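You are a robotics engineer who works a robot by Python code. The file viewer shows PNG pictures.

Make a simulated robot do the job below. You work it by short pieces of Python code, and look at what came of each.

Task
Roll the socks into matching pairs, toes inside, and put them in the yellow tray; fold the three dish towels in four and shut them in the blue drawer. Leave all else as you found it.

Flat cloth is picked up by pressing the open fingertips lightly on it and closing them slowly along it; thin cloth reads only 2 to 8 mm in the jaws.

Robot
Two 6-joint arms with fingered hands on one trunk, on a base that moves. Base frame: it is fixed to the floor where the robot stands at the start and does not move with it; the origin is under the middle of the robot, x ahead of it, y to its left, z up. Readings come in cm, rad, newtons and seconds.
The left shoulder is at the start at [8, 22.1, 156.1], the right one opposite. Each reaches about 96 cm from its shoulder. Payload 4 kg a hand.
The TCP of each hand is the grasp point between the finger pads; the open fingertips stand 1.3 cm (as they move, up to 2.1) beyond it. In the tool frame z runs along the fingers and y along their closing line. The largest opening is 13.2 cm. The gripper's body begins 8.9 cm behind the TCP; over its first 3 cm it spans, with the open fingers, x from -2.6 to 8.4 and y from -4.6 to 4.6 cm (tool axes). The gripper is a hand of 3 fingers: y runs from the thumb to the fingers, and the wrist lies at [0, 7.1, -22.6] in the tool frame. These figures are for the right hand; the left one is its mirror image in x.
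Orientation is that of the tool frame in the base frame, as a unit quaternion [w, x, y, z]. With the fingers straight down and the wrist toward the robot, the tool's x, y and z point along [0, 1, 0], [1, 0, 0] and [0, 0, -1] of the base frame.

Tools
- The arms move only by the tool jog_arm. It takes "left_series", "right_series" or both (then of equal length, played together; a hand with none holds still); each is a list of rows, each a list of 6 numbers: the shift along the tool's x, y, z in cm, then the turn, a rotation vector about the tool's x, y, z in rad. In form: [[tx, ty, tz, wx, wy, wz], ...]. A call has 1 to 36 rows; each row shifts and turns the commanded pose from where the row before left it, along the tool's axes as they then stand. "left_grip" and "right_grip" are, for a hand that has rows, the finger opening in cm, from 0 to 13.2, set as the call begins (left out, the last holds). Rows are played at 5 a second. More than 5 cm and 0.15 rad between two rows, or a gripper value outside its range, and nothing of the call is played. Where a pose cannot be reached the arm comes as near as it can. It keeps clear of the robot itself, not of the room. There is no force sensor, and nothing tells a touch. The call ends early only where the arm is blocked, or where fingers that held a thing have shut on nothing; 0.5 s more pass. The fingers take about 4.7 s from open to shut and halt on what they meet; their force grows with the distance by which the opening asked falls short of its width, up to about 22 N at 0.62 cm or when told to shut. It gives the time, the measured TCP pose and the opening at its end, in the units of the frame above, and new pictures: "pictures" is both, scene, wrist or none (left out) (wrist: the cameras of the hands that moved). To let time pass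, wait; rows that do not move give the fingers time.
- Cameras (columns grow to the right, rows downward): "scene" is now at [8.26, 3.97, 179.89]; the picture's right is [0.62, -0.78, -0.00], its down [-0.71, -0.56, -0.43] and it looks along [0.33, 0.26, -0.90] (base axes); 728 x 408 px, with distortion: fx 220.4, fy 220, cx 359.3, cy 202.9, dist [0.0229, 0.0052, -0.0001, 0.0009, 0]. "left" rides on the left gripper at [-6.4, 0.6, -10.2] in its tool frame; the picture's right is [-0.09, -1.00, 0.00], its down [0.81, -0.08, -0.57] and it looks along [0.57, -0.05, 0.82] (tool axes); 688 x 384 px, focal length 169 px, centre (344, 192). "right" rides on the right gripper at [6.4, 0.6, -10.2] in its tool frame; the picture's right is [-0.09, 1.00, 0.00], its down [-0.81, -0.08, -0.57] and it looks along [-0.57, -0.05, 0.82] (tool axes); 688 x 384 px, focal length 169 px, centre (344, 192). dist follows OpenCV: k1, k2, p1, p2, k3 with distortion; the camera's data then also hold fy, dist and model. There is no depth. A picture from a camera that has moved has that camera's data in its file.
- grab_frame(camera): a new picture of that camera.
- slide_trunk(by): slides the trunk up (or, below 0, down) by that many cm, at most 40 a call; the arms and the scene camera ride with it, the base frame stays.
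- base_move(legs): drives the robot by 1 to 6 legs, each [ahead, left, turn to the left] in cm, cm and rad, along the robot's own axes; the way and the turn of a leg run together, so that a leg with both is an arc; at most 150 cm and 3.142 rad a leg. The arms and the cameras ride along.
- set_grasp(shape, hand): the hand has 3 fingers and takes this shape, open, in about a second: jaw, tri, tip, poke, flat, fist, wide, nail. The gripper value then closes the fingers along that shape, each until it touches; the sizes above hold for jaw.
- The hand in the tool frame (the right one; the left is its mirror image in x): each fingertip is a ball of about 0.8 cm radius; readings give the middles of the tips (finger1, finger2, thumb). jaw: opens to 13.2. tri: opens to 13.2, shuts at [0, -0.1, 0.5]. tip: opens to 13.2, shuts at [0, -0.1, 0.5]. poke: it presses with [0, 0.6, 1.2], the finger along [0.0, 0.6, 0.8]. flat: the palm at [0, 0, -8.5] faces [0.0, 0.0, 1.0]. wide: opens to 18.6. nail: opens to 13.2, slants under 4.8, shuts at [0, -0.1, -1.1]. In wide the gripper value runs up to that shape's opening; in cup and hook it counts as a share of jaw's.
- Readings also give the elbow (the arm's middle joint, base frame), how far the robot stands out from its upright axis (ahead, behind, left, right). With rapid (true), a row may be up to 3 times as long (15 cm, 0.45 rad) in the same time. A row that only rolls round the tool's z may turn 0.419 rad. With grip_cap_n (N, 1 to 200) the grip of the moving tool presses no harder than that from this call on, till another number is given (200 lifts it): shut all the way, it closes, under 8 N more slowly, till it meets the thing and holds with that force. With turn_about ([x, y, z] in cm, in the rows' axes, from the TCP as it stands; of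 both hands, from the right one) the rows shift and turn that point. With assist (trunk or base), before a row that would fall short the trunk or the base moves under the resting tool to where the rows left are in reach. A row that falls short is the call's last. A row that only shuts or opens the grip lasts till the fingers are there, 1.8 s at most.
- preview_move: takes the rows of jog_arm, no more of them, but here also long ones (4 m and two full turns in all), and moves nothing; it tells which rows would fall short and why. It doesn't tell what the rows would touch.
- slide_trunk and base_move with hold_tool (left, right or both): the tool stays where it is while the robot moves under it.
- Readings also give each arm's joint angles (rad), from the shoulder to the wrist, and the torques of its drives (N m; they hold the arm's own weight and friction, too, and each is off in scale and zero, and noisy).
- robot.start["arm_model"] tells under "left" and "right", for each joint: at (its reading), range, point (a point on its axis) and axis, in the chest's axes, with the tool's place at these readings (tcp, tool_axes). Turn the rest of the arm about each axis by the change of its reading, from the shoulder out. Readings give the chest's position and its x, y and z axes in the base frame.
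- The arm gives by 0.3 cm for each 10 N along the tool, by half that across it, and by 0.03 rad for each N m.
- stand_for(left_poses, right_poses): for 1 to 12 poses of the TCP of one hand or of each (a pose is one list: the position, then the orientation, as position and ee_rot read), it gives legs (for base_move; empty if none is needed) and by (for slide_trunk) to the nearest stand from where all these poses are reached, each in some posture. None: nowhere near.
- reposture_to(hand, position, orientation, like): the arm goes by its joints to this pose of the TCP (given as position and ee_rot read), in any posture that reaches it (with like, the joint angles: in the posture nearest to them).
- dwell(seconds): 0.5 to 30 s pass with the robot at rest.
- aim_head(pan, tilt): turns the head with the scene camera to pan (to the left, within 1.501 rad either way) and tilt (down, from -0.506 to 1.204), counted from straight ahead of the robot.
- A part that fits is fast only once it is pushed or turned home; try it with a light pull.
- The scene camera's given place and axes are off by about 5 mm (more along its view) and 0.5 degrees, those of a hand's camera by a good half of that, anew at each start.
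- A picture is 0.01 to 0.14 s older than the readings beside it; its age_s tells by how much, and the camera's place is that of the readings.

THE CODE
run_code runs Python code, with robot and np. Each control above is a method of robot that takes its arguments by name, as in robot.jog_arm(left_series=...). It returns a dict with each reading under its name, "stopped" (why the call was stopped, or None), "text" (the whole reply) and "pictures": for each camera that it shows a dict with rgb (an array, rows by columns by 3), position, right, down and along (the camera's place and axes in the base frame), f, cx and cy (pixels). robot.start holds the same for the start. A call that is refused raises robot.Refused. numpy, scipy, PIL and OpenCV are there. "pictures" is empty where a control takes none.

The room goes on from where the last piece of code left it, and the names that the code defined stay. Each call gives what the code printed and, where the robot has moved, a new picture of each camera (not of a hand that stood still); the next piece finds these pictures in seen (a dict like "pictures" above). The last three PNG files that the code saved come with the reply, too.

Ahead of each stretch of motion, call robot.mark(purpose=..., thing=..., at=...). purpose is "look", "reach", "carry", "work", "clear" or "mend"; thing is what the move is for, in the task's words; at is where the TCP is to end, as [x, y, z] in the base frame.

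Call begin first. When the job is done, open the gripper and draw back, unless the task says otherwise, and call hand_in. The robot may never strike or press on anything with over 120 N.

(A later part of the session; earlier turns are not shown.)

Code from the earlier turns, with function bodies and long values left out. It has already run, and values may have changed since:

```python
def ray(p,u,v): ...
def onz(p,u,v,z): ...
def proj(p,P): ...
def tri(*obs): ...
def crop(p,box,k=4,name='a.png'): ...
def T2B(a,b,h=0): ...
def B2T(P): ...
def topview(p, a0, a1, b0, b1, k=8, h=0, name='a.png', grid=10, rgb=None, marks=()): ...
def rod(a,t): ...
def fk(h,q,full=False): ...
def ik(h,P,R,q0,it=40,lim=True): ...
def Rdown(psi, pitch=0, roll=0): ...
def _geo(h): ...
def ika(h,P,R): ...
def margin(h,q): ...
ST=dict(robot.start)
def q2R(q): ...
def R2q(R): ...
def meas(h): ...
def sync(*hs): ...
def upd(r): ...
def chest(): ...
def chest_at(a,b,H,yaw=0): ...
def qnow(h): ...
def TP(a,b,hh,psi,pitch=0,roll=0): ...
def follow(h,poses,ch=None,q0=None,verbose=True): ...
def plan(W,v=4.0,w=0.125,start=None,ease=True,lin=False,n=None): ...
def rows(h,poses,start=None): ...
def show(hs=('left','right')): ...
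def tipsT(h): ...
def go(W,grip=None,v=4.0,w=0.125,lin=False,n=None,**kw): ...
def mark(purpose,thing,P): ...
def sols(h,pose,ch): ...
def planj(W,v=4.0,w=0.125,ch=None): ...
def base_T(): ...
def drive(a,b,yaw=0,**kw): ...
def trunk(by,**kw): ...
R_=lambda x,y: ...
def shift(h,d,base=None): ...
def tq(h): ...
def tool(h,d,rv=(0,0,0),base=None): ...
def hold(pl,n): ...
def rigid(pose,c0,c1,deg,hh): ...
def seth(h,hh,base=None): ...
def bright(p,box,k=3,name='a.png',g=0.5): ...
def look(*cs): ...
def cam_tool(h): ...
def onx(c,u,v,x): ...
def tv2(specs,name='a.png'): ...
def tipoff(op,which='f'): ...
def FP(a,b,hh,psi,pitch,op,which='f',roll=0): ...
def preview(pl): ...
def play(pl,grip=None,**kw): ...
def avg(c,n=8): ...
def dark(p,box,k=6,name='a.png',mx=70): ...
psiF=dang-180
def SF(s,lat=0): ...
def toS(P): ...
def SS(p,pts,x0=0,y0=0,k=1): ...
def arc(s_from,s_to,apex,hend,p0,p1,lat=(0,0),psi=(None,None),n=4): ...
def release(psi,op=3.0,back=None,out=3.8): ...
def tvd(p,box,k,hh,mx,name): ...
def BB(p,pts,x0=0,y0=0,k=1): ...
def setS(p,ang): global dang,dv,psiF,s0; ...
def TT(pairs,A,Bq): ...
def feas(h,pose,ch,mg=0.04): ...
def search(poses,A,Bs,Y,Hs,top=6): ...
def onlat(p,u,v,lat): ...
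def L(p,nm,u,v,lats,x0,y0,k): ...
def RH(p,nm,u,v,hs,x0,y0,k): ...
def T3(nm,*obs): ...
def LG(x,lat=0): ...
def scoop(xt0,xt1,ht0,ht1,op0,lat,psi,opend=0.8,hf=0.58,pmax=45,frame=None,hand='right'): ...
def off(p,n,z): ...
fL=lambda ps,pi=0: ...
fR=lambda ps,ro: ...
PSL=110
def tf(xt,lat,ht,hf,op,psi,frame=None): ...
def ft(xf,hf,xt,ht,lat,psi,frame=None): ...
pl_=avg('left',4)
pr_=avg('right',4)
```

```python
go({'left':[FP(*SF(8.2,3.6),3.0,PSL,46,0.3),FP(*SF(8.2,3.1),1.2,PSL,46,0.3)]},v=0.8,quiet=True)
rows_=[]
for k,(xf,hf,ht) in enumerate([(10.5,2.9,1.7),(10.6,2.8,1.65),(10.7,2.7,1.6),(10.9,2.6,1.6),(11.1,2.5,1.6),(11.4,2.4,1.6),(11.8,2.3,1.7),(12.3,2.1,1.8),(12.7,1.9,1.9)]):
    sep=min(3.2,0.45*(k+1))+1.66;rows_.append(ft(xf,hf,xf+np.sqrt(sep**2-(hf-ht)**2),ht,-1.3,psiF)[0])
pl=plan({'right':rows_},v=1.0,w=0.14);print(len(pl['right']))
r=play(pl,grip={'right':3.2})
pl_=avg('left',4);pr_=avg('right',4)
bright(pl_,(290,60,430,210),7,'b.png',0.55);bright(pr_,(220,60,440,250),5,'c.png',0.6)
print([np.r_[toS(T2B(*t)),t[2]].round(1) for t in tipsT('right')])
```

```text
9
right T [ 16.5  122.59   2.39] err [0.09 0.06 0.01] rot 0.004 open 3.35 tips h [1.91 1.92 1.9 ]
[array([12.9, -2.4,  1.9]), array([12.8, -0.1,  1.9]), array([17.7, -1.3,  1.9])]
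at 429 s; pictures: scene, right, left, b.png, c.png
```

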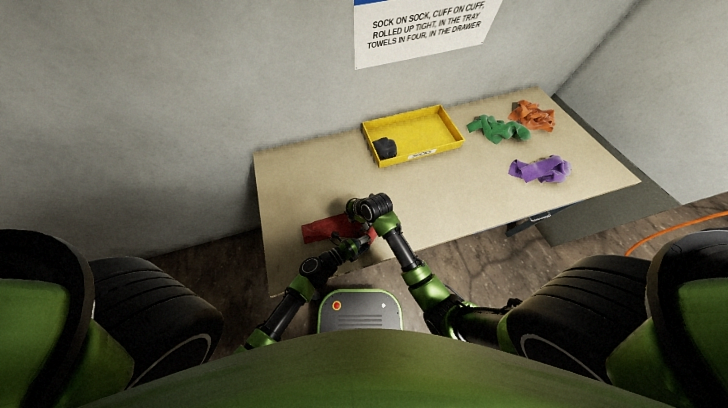

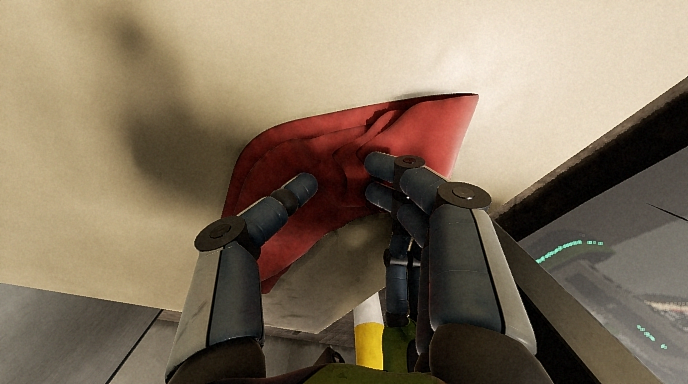

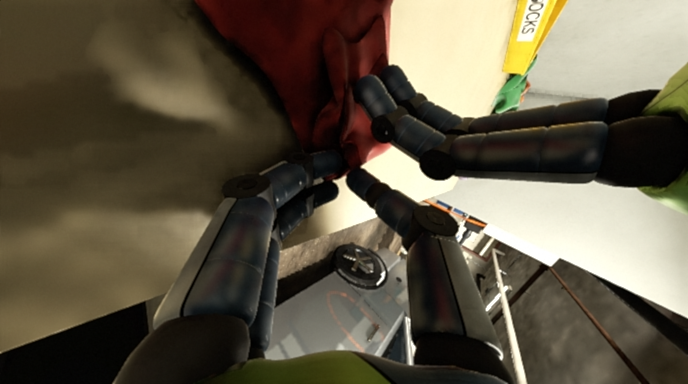

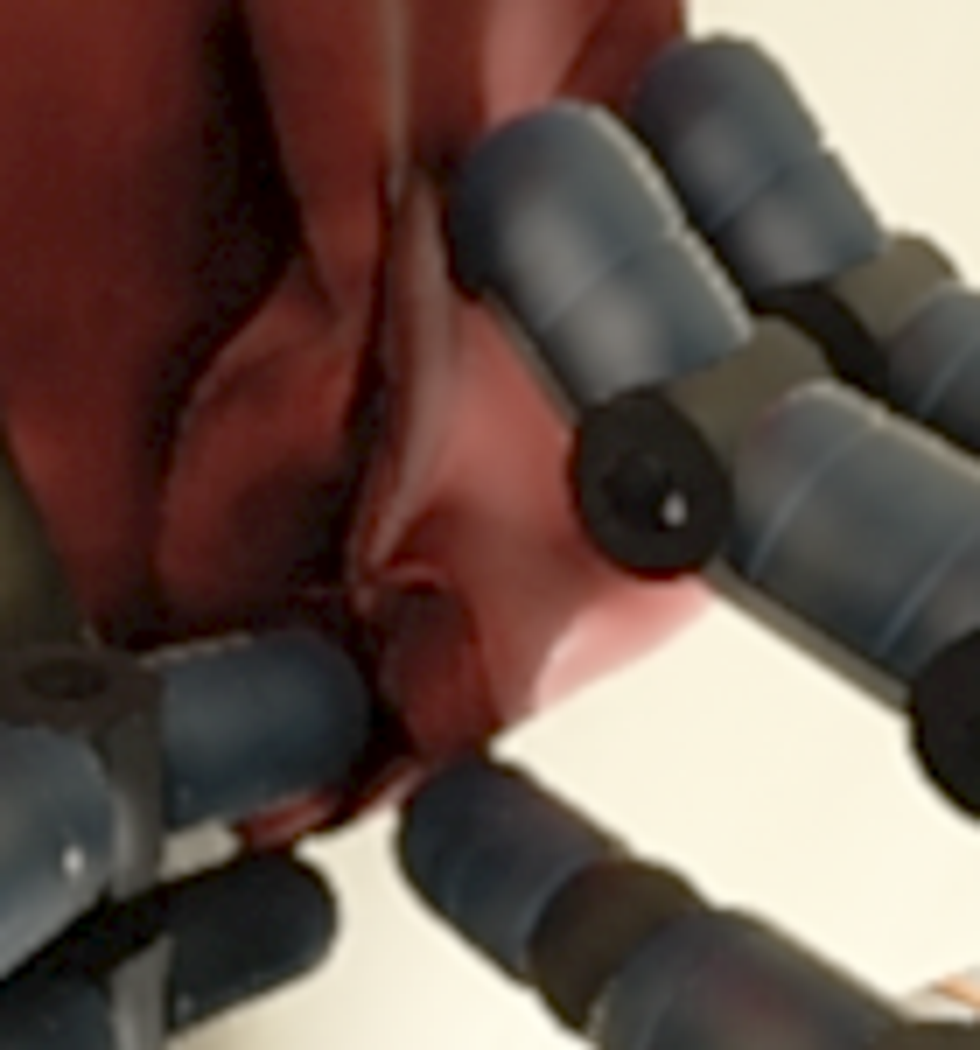

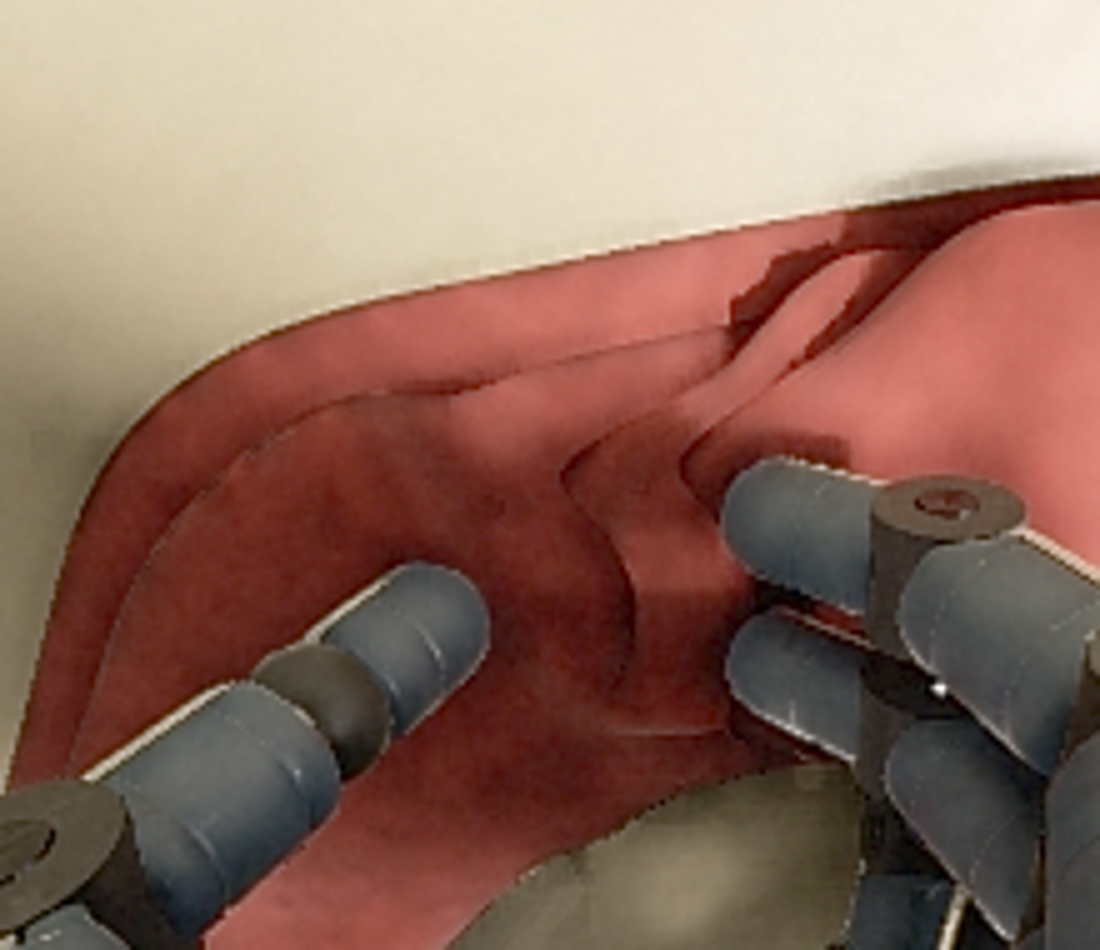

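```python
p,op=ft(4.6,0.55,9.6,2.7,-1.5,psiF);print(op)
mark('reach','red socks',p)
W=[FP(*SF(12.2,-1.5),4.6,psiF,4,3.4),shift('x',[0.3,0,3.6],p)]
r=go({'right':W},grip={'right':op},v=[1.5,2.2])
pl_=avg('left',4);pr_=avg('right',4)
bright(pl_,(290,20,450,210),5,'b.png',0.55);bright(pr_,(220,60,440,250),5,'c.png',0.6);tv2([(pr_,(0,26,110,132),36,1.0,0.6)],'a.png')
```

```text
3.782655601817922
right T [ 10.25 117.62   5.59] err [ 0.07  0.08 -0.06] rot 0.005 open 3.87 tips h [4.11 4.05 6.25]
at 432 s; pictures: scene, right, b.png, c.png, a.png
```

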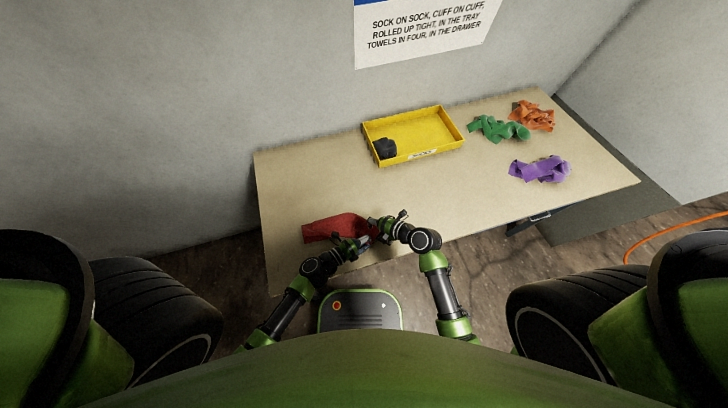

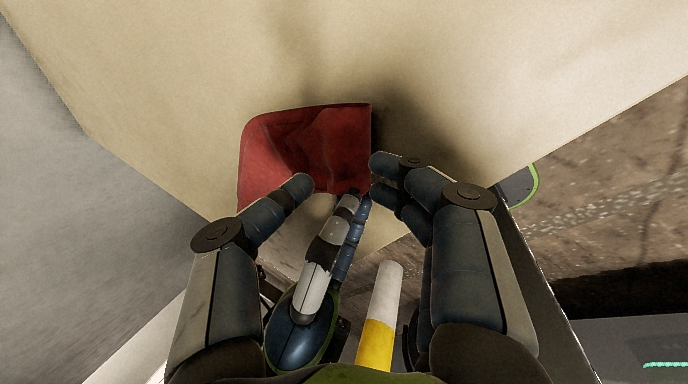

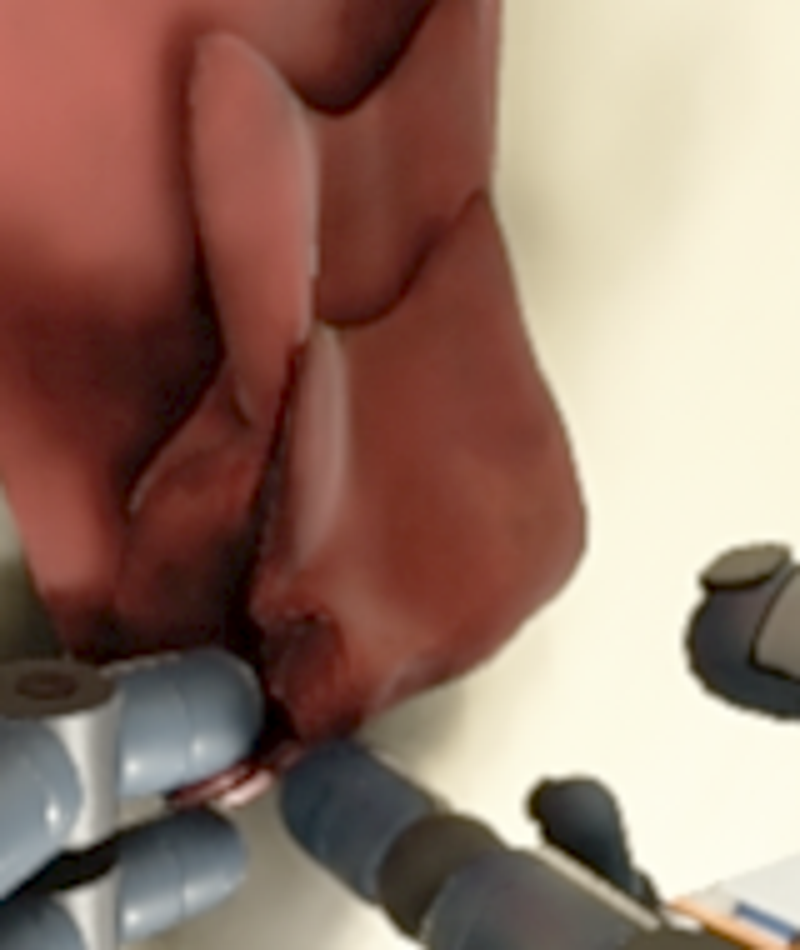

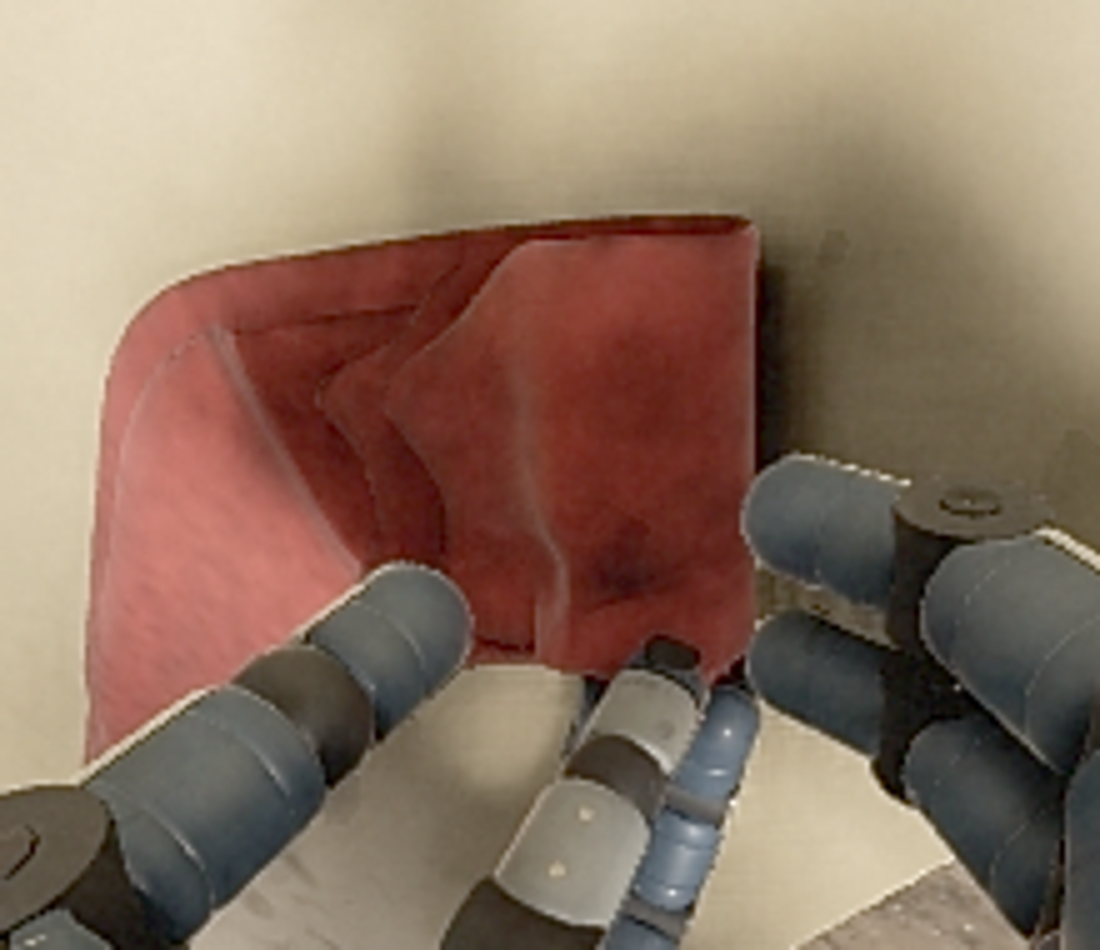

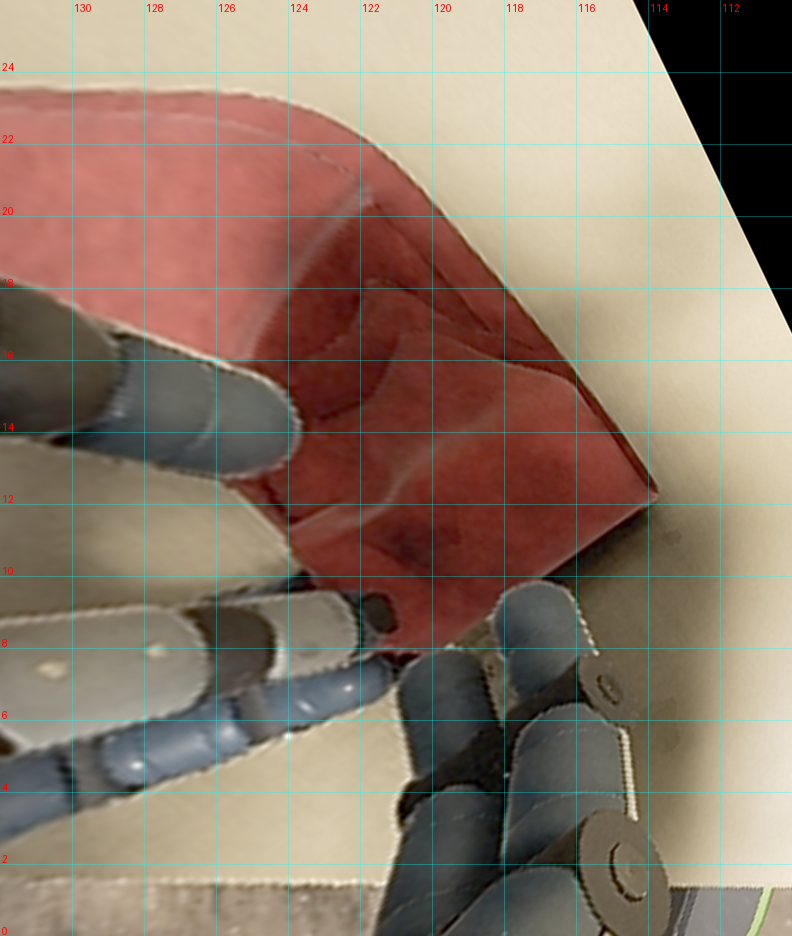

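```python
p,op=ft(4.8,0.52,9.8,2.55,-1.3,psiF)
go({'right':[p]},v=1.1,quiet=True)
sc=scoop(9.8,9.6,2.55,2.0,3.8,-1.3,psiF,opend=0.4,hf=0.52,pmax=44)
mark('work','red socks',TP(*SF(17,-1),3,psiF,-52))
r=play(hold({'right':sc},2),grip={'right':0},grip_cap_n=14)
pr0=avg('right',3);bright(pr0,(220,60,440,250),4,'a.png',0.6)
go({'left':[FP(*SF(8.4,3.9),3.5,PSL,46,0.3),FP(*SF(12,9.5),5.5,PSL,44,0.3)]},v=[1.2,2],quiet=True)
r=go({'right':[TP(*SF(9.3,-1.2),4.0,psiF,33),TP(*SF(10.6,-1),6.4,psiF,8),TP(*SF(12.4,-0.9),7.3,psiF,-24),TP(*SF(13.8,-0.9),7.3,psiF+2,-60)]},v=1.1,w=0.12)
pl_=avg('left',4);pr_=avg('right',4)
bright(pl_,(280,30,460,220),5,'b.png',0.55);bright(pr_,(220,60,440,250),5,'c.png',0.6)
```

```text
right T [ 11.06 118.66   1.52] err [ 0.    0.04 -0.05] rot 0.005 open 0.0 tips h [0.65 0.69 1.83]
right T [ 15.22 122.17   7.22] err [ 0.09  0.08 -0.08] rot 0.005 open 0.0 tips h [7.29 7.5  6.23]
at 443 s; pictures: scene, right, left, a.png, b.png, c.png
```

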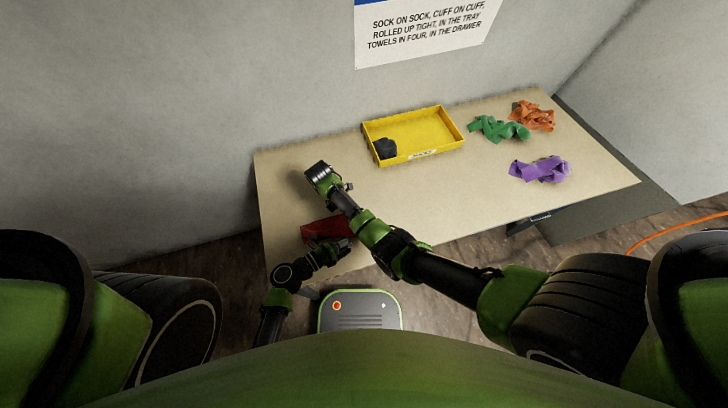

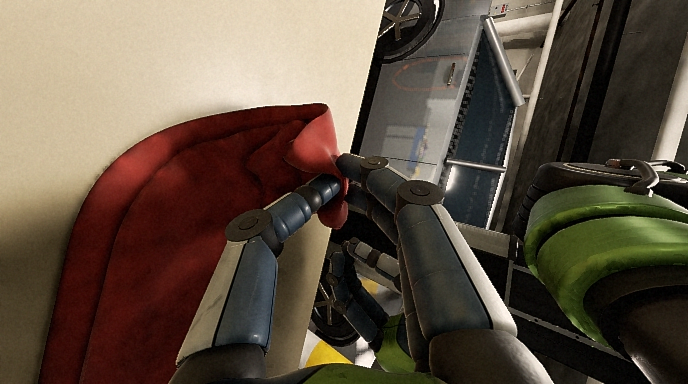

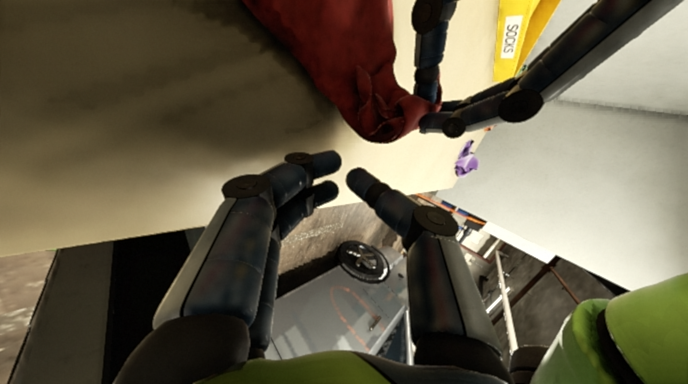

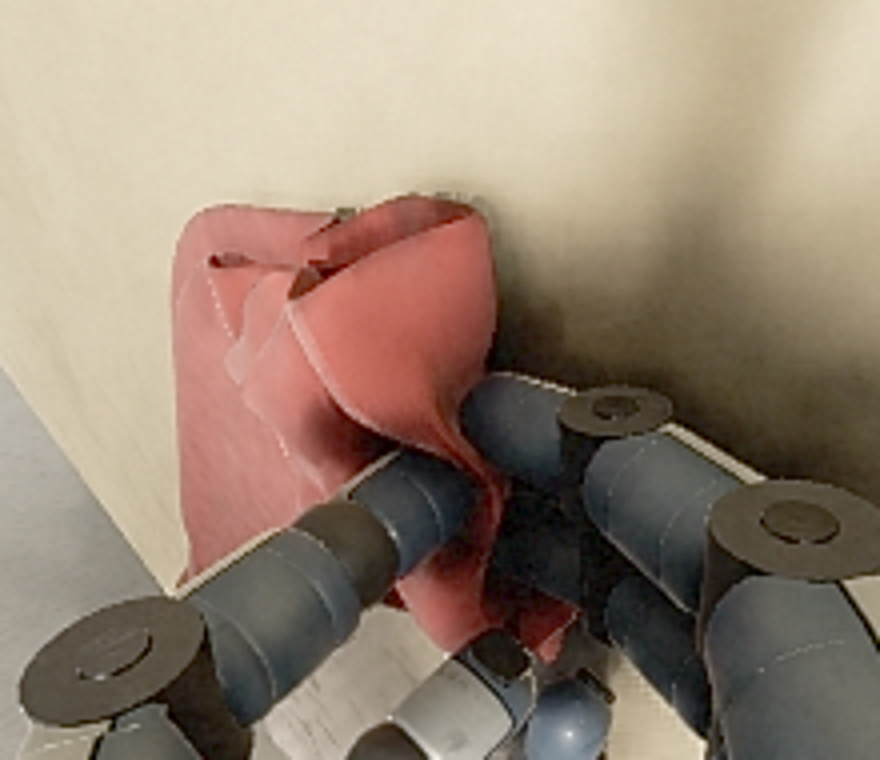

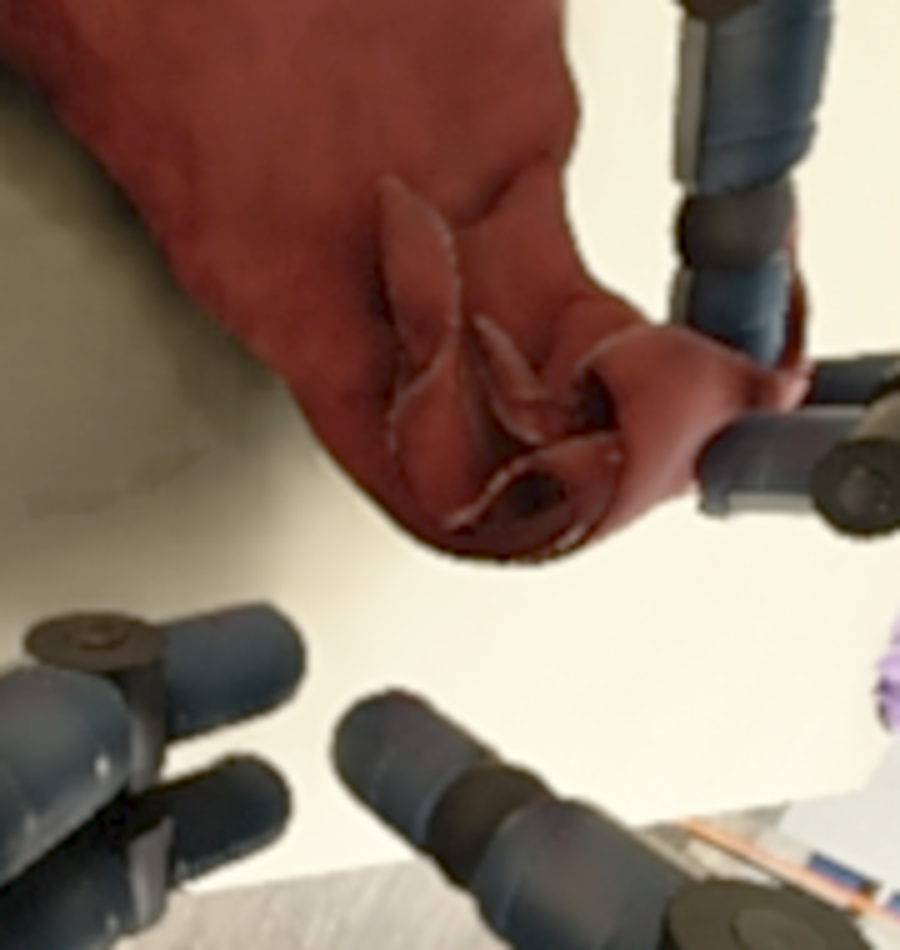

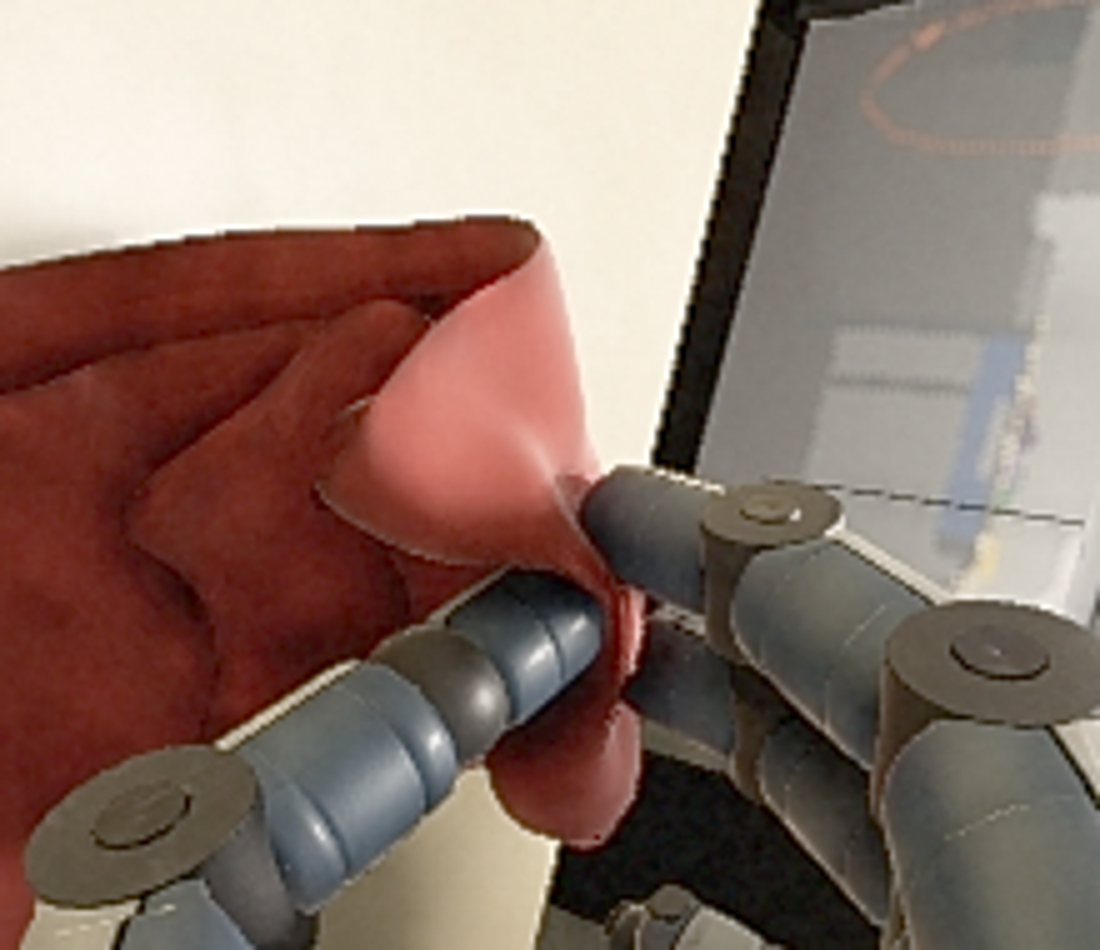

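```python
W=[TP(*SF(15.8,-0.7),12.0,psiF+4,-64)]
print(feas('right',W[-1],chest()),sols('right',W[-1],chest()))
r=go({'right':W},v=1.2,w=0.12)
pl_=avg('left',4);pr_=avg('right',4)
bright(pl_,(300,0,500,200),5,'b.png',0.55);bright(pr_,(200,60,440,260),5,'c.png',0.6)
```

```text
-0.017754121891272234 []
right hand would fall short: row 6 (row 6: joint 5 at its end (1 is at the shoulder); short by 0.7 cm and 0.0 rad; the last pose is in reach with the trunk moved by 5.0 cm; with assist the robot looks for a place from which the rows are in reach)
right n 6 margins [ 1.15  1.59  1.02  2.74 -0.02  0.15] maxstep 0.02 end [-0.72  0.57  1.06 -0.12 -2.02  2.83] min|q6| 1.93
Traceback (most recent call last):
  File "code169", line 3, in <module>
    r=go({'right':W},v=1.2,w=0.12)
  File "code8", line 88, in go
    def go(W,grip=None,v=4.0,w=0.125,lin=False,n=None,**kw): return play(plan(W,v,w,lin=lin,n=n),grip,**kw)
                                                                    ~~~~^^^^^^^^^^^^^^^^^^^^^^^^^^^^^^^^^^^
  File "code31", line 12, in play
    raise RuntimeError('preview says short')
RuntimeError: preview says short
at 443 s; pictures: scene
```

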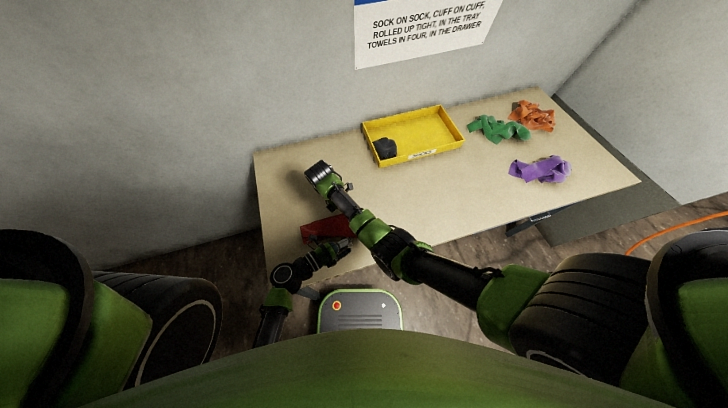

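```python
import inspect, linecache
ps=avg('scene',4);pl_=avg('left',4);pr=avg('right',4)
bright(ps,(0,0,728,408),2,'a.png',0.8);bright(pl_,(0,0,688,384),2,'b.png',0.7);bright(pr,(0,0,688,384),2,'c.png',0.7)
show();print(ST['right_joints'] if 'right_joints' in ST else [k for k in ST])
```

```text
left T [  7.83 129.23   6.44] err [ 0.16  0.06 -0.08] rot 0.005 open 0.26 tips h [5.39 5.38 6.9 ]
right T [ 15.22 122.17   7.22] err [ 0.09  0.08 -0.08] rot 0.005 open 0.0 tips h [7.29 7.5  6.23]
['stopped', 'text', 'clock', 'left_position', 'left_ee_rot', 'left_opening', 'left_shape', 'left_fingertips', 'left_joint angles', 'left_joint torques', 'left_elbow', 'right_position', 'right_ee_rot', 'right_opening', 'right_shape', 'right_fingertips', 'right_joint angles', 'right_joint torques', 'right_elbow', 'trunk travel left (down, up)', 'robot x, y, heading', 'stands out', 'chest position', 'chest axes', 'head pan, tilt', 'pictures', 'arm_model', "left joints allow a turn about the tool's z of", "right joints allow a turn about the tool's z of", 'taken', 'right hand out of reach, approached as far as the arm can']
at 443 s; pictures: a.png, b.png, c.png
```

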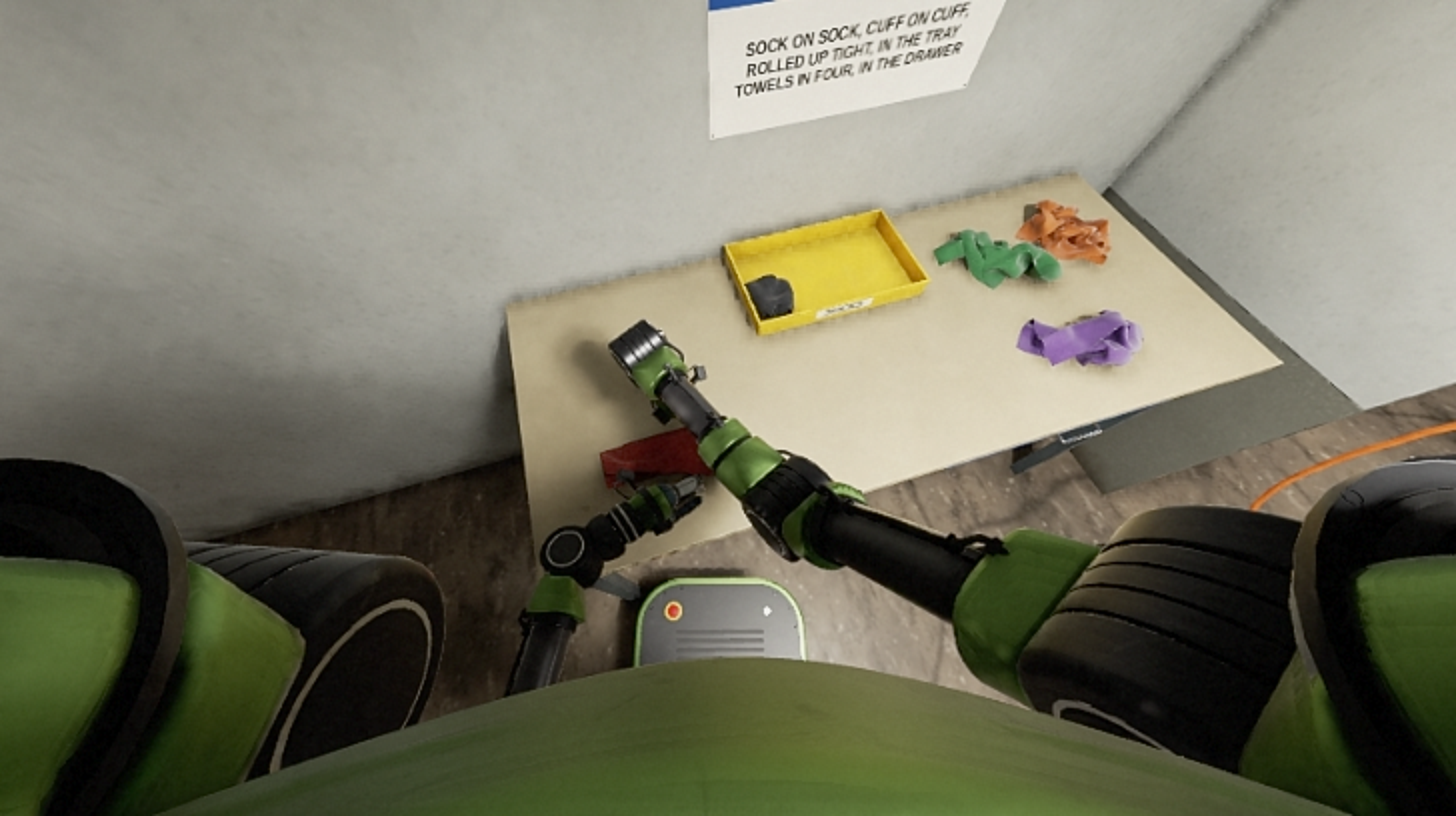

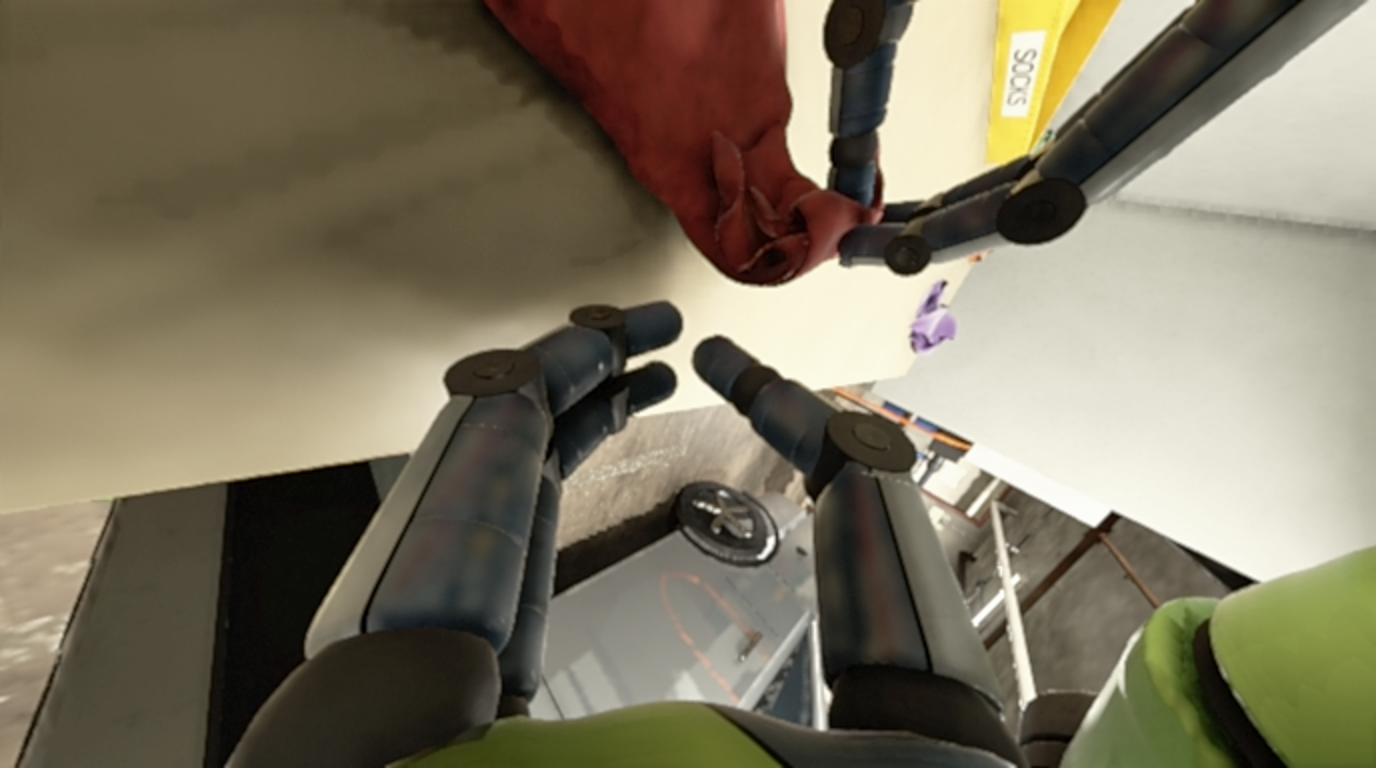

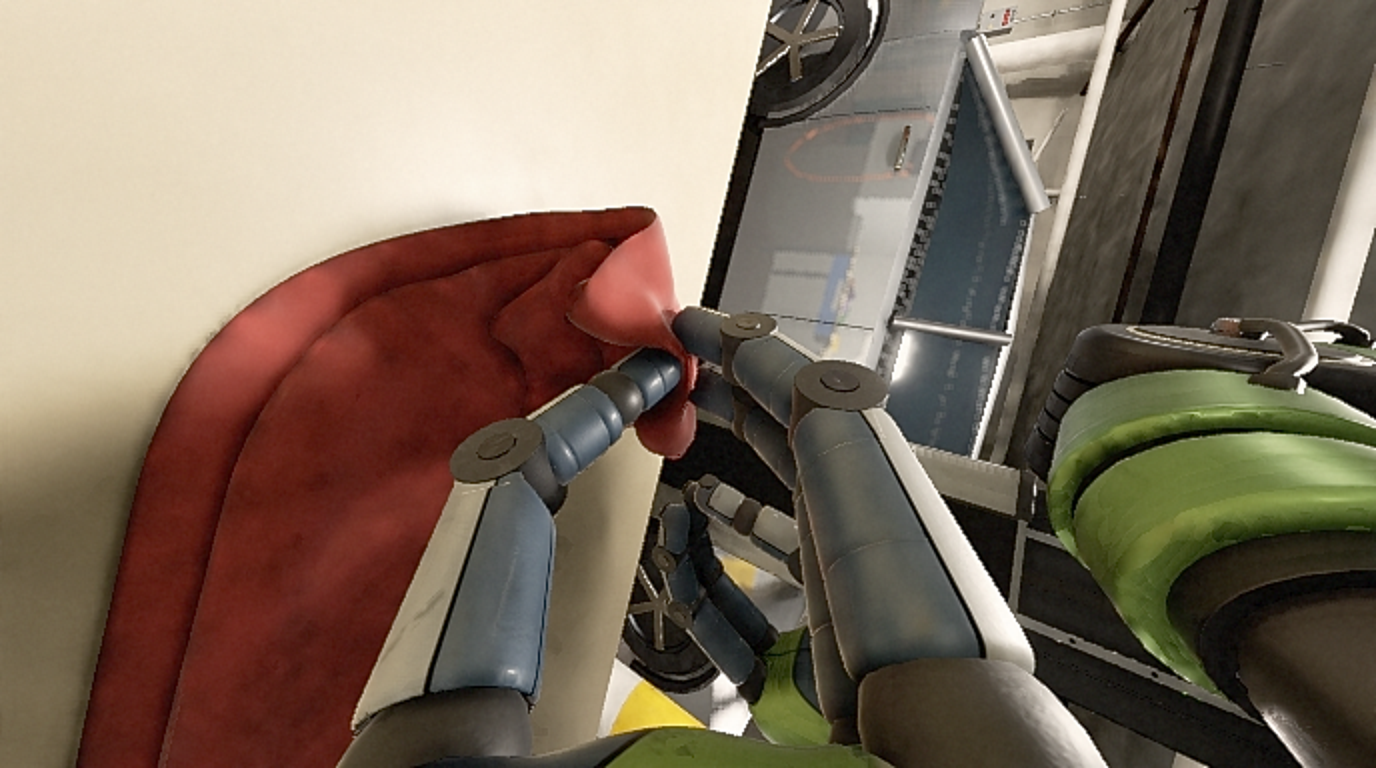

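```python
bright(pl_,(290,20,470,160),7,'a.png',0.55)
bright(pr,(220,80,380,240),6,'b.png',0.55)
print(ST['right_joint angles'])
for hh,pit,roll in [(10,-55,0),(11,-52,0),(11,-55,10),(12,-50,0),(12,-55,15),(12,-60,20)]:
    W=[TP(*SF(15.5,-0.8),hh,psiF+3,pit,roll)]
    print(hh,pit,roll,preview(plan({'right':W})))
```

```text
[-0.698, 0.475, 0.0, 1.108, -0.099, -1.92, 2.859]
10 -55 0 True
11 -52 0 True
11 -55 10 True
12 -50 0 True
12 -55 15 True
12 -60 20 True
at 443 s; pictures: scene, a.png, b.png
```

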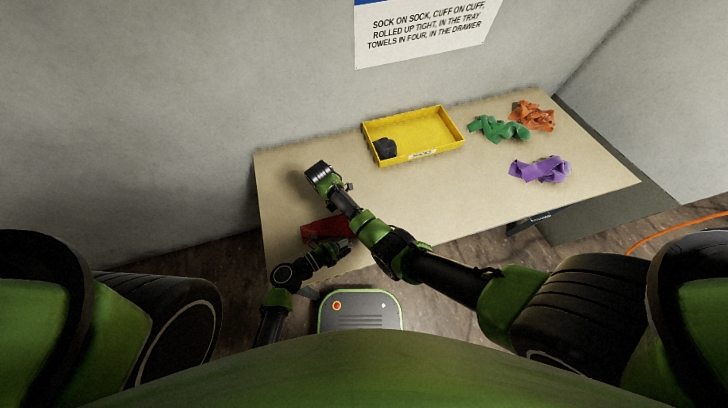

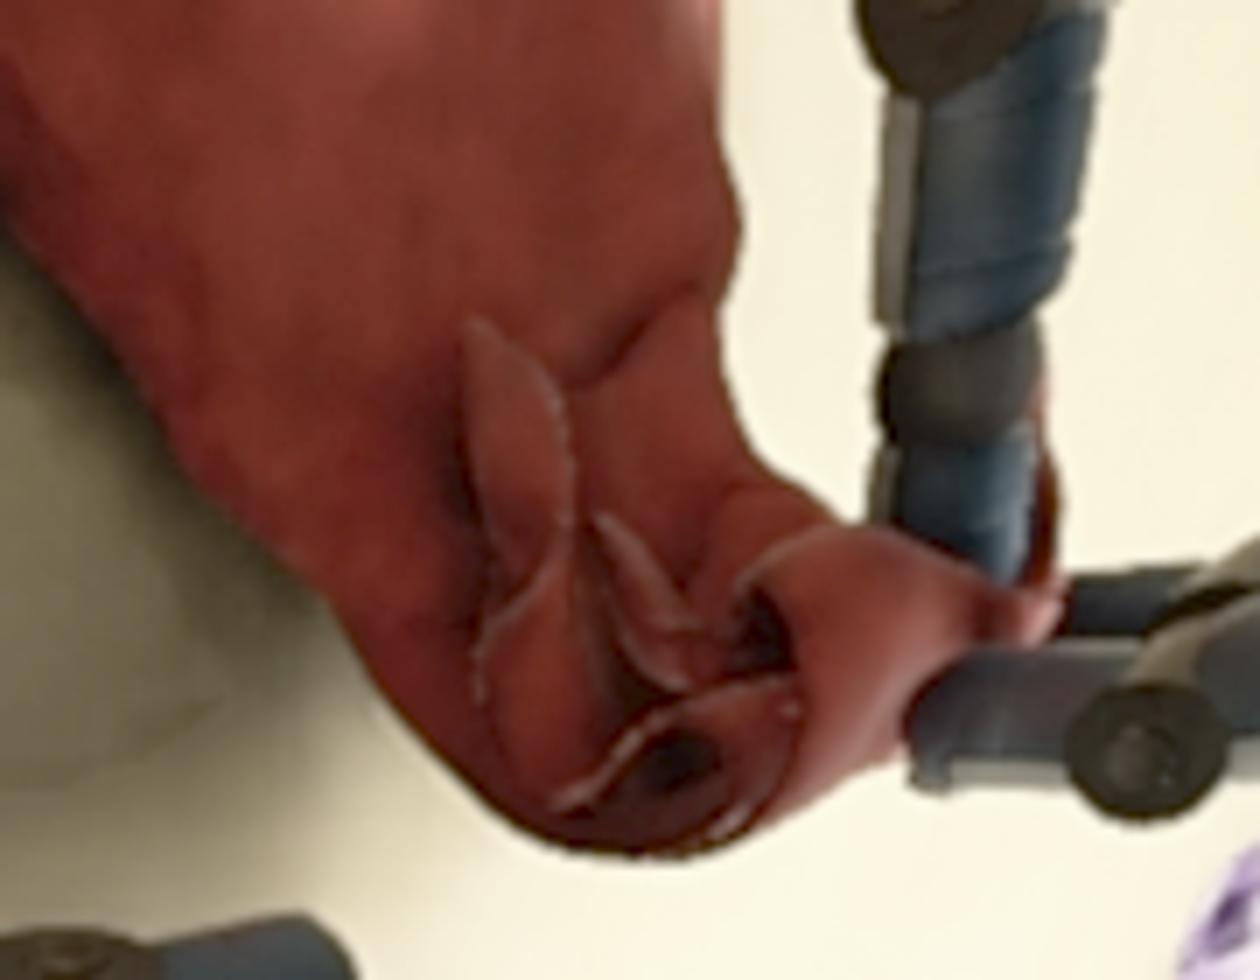

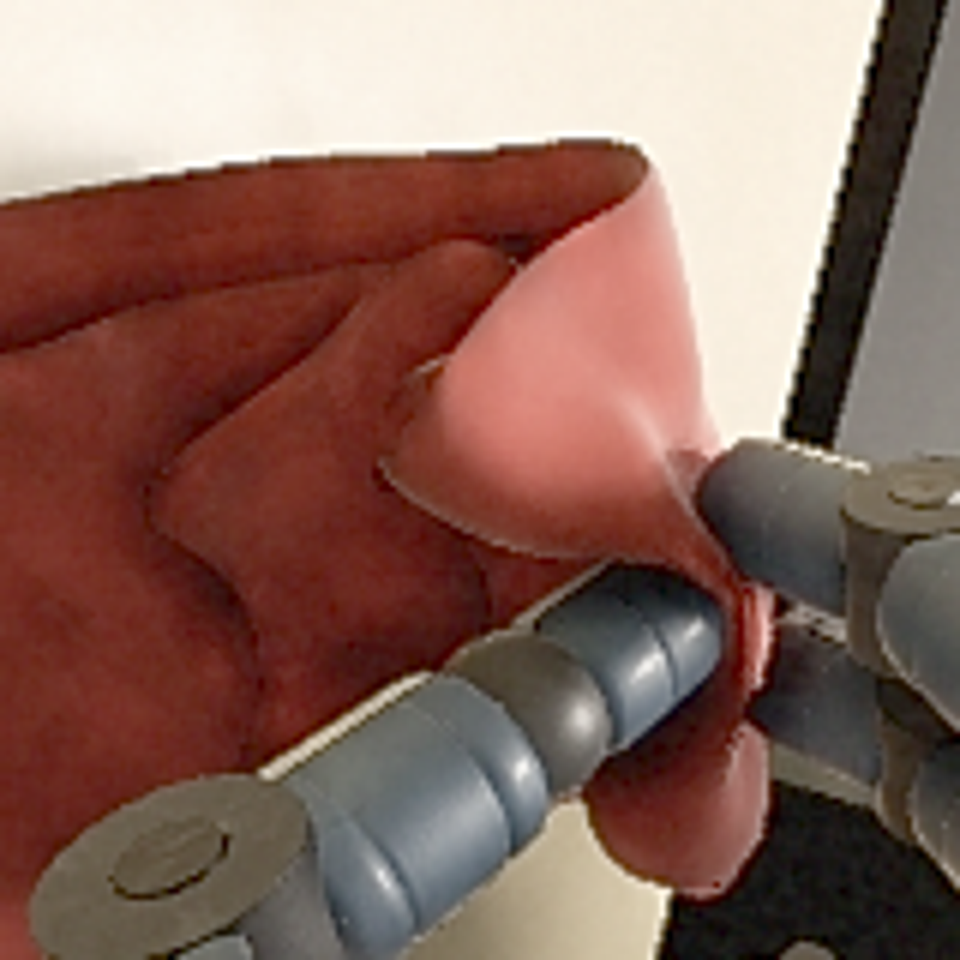

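```python
W=[TP(*SF(15.8,-0.8),11.8,psiF+4,-52)]
mark('work','red socks',W[-1])
r=go({'right':W},v=1.6)
show()
pl_=avg('left',4);pr=avg('right',4)
bright(pl_,(290,0,520,170),6,'a.png',0.55)
bright(pr,(180,60,400,260),5,'b.png',0.55)
```

```text
right T [ 16.8  123.41  11.68] err [ 0.1   0.06 -0.12] rot 0.005 open 0.0 tips h [11.64 11.84 10.71]
left T [  7.86 129.22   6.43] err [ 0.19  0.05 -0.09] rot 0.005 open 0.26 tips h [5.38 5.37 6.89]
right T [ 16.8  123.41  11.68] err [ 0.1   0.06 -0.12] rot 0.005 open 0.0 tips h [11.64 11.84 10.71]
at 445 s; pictures: scene, right, a.png, b.png
```

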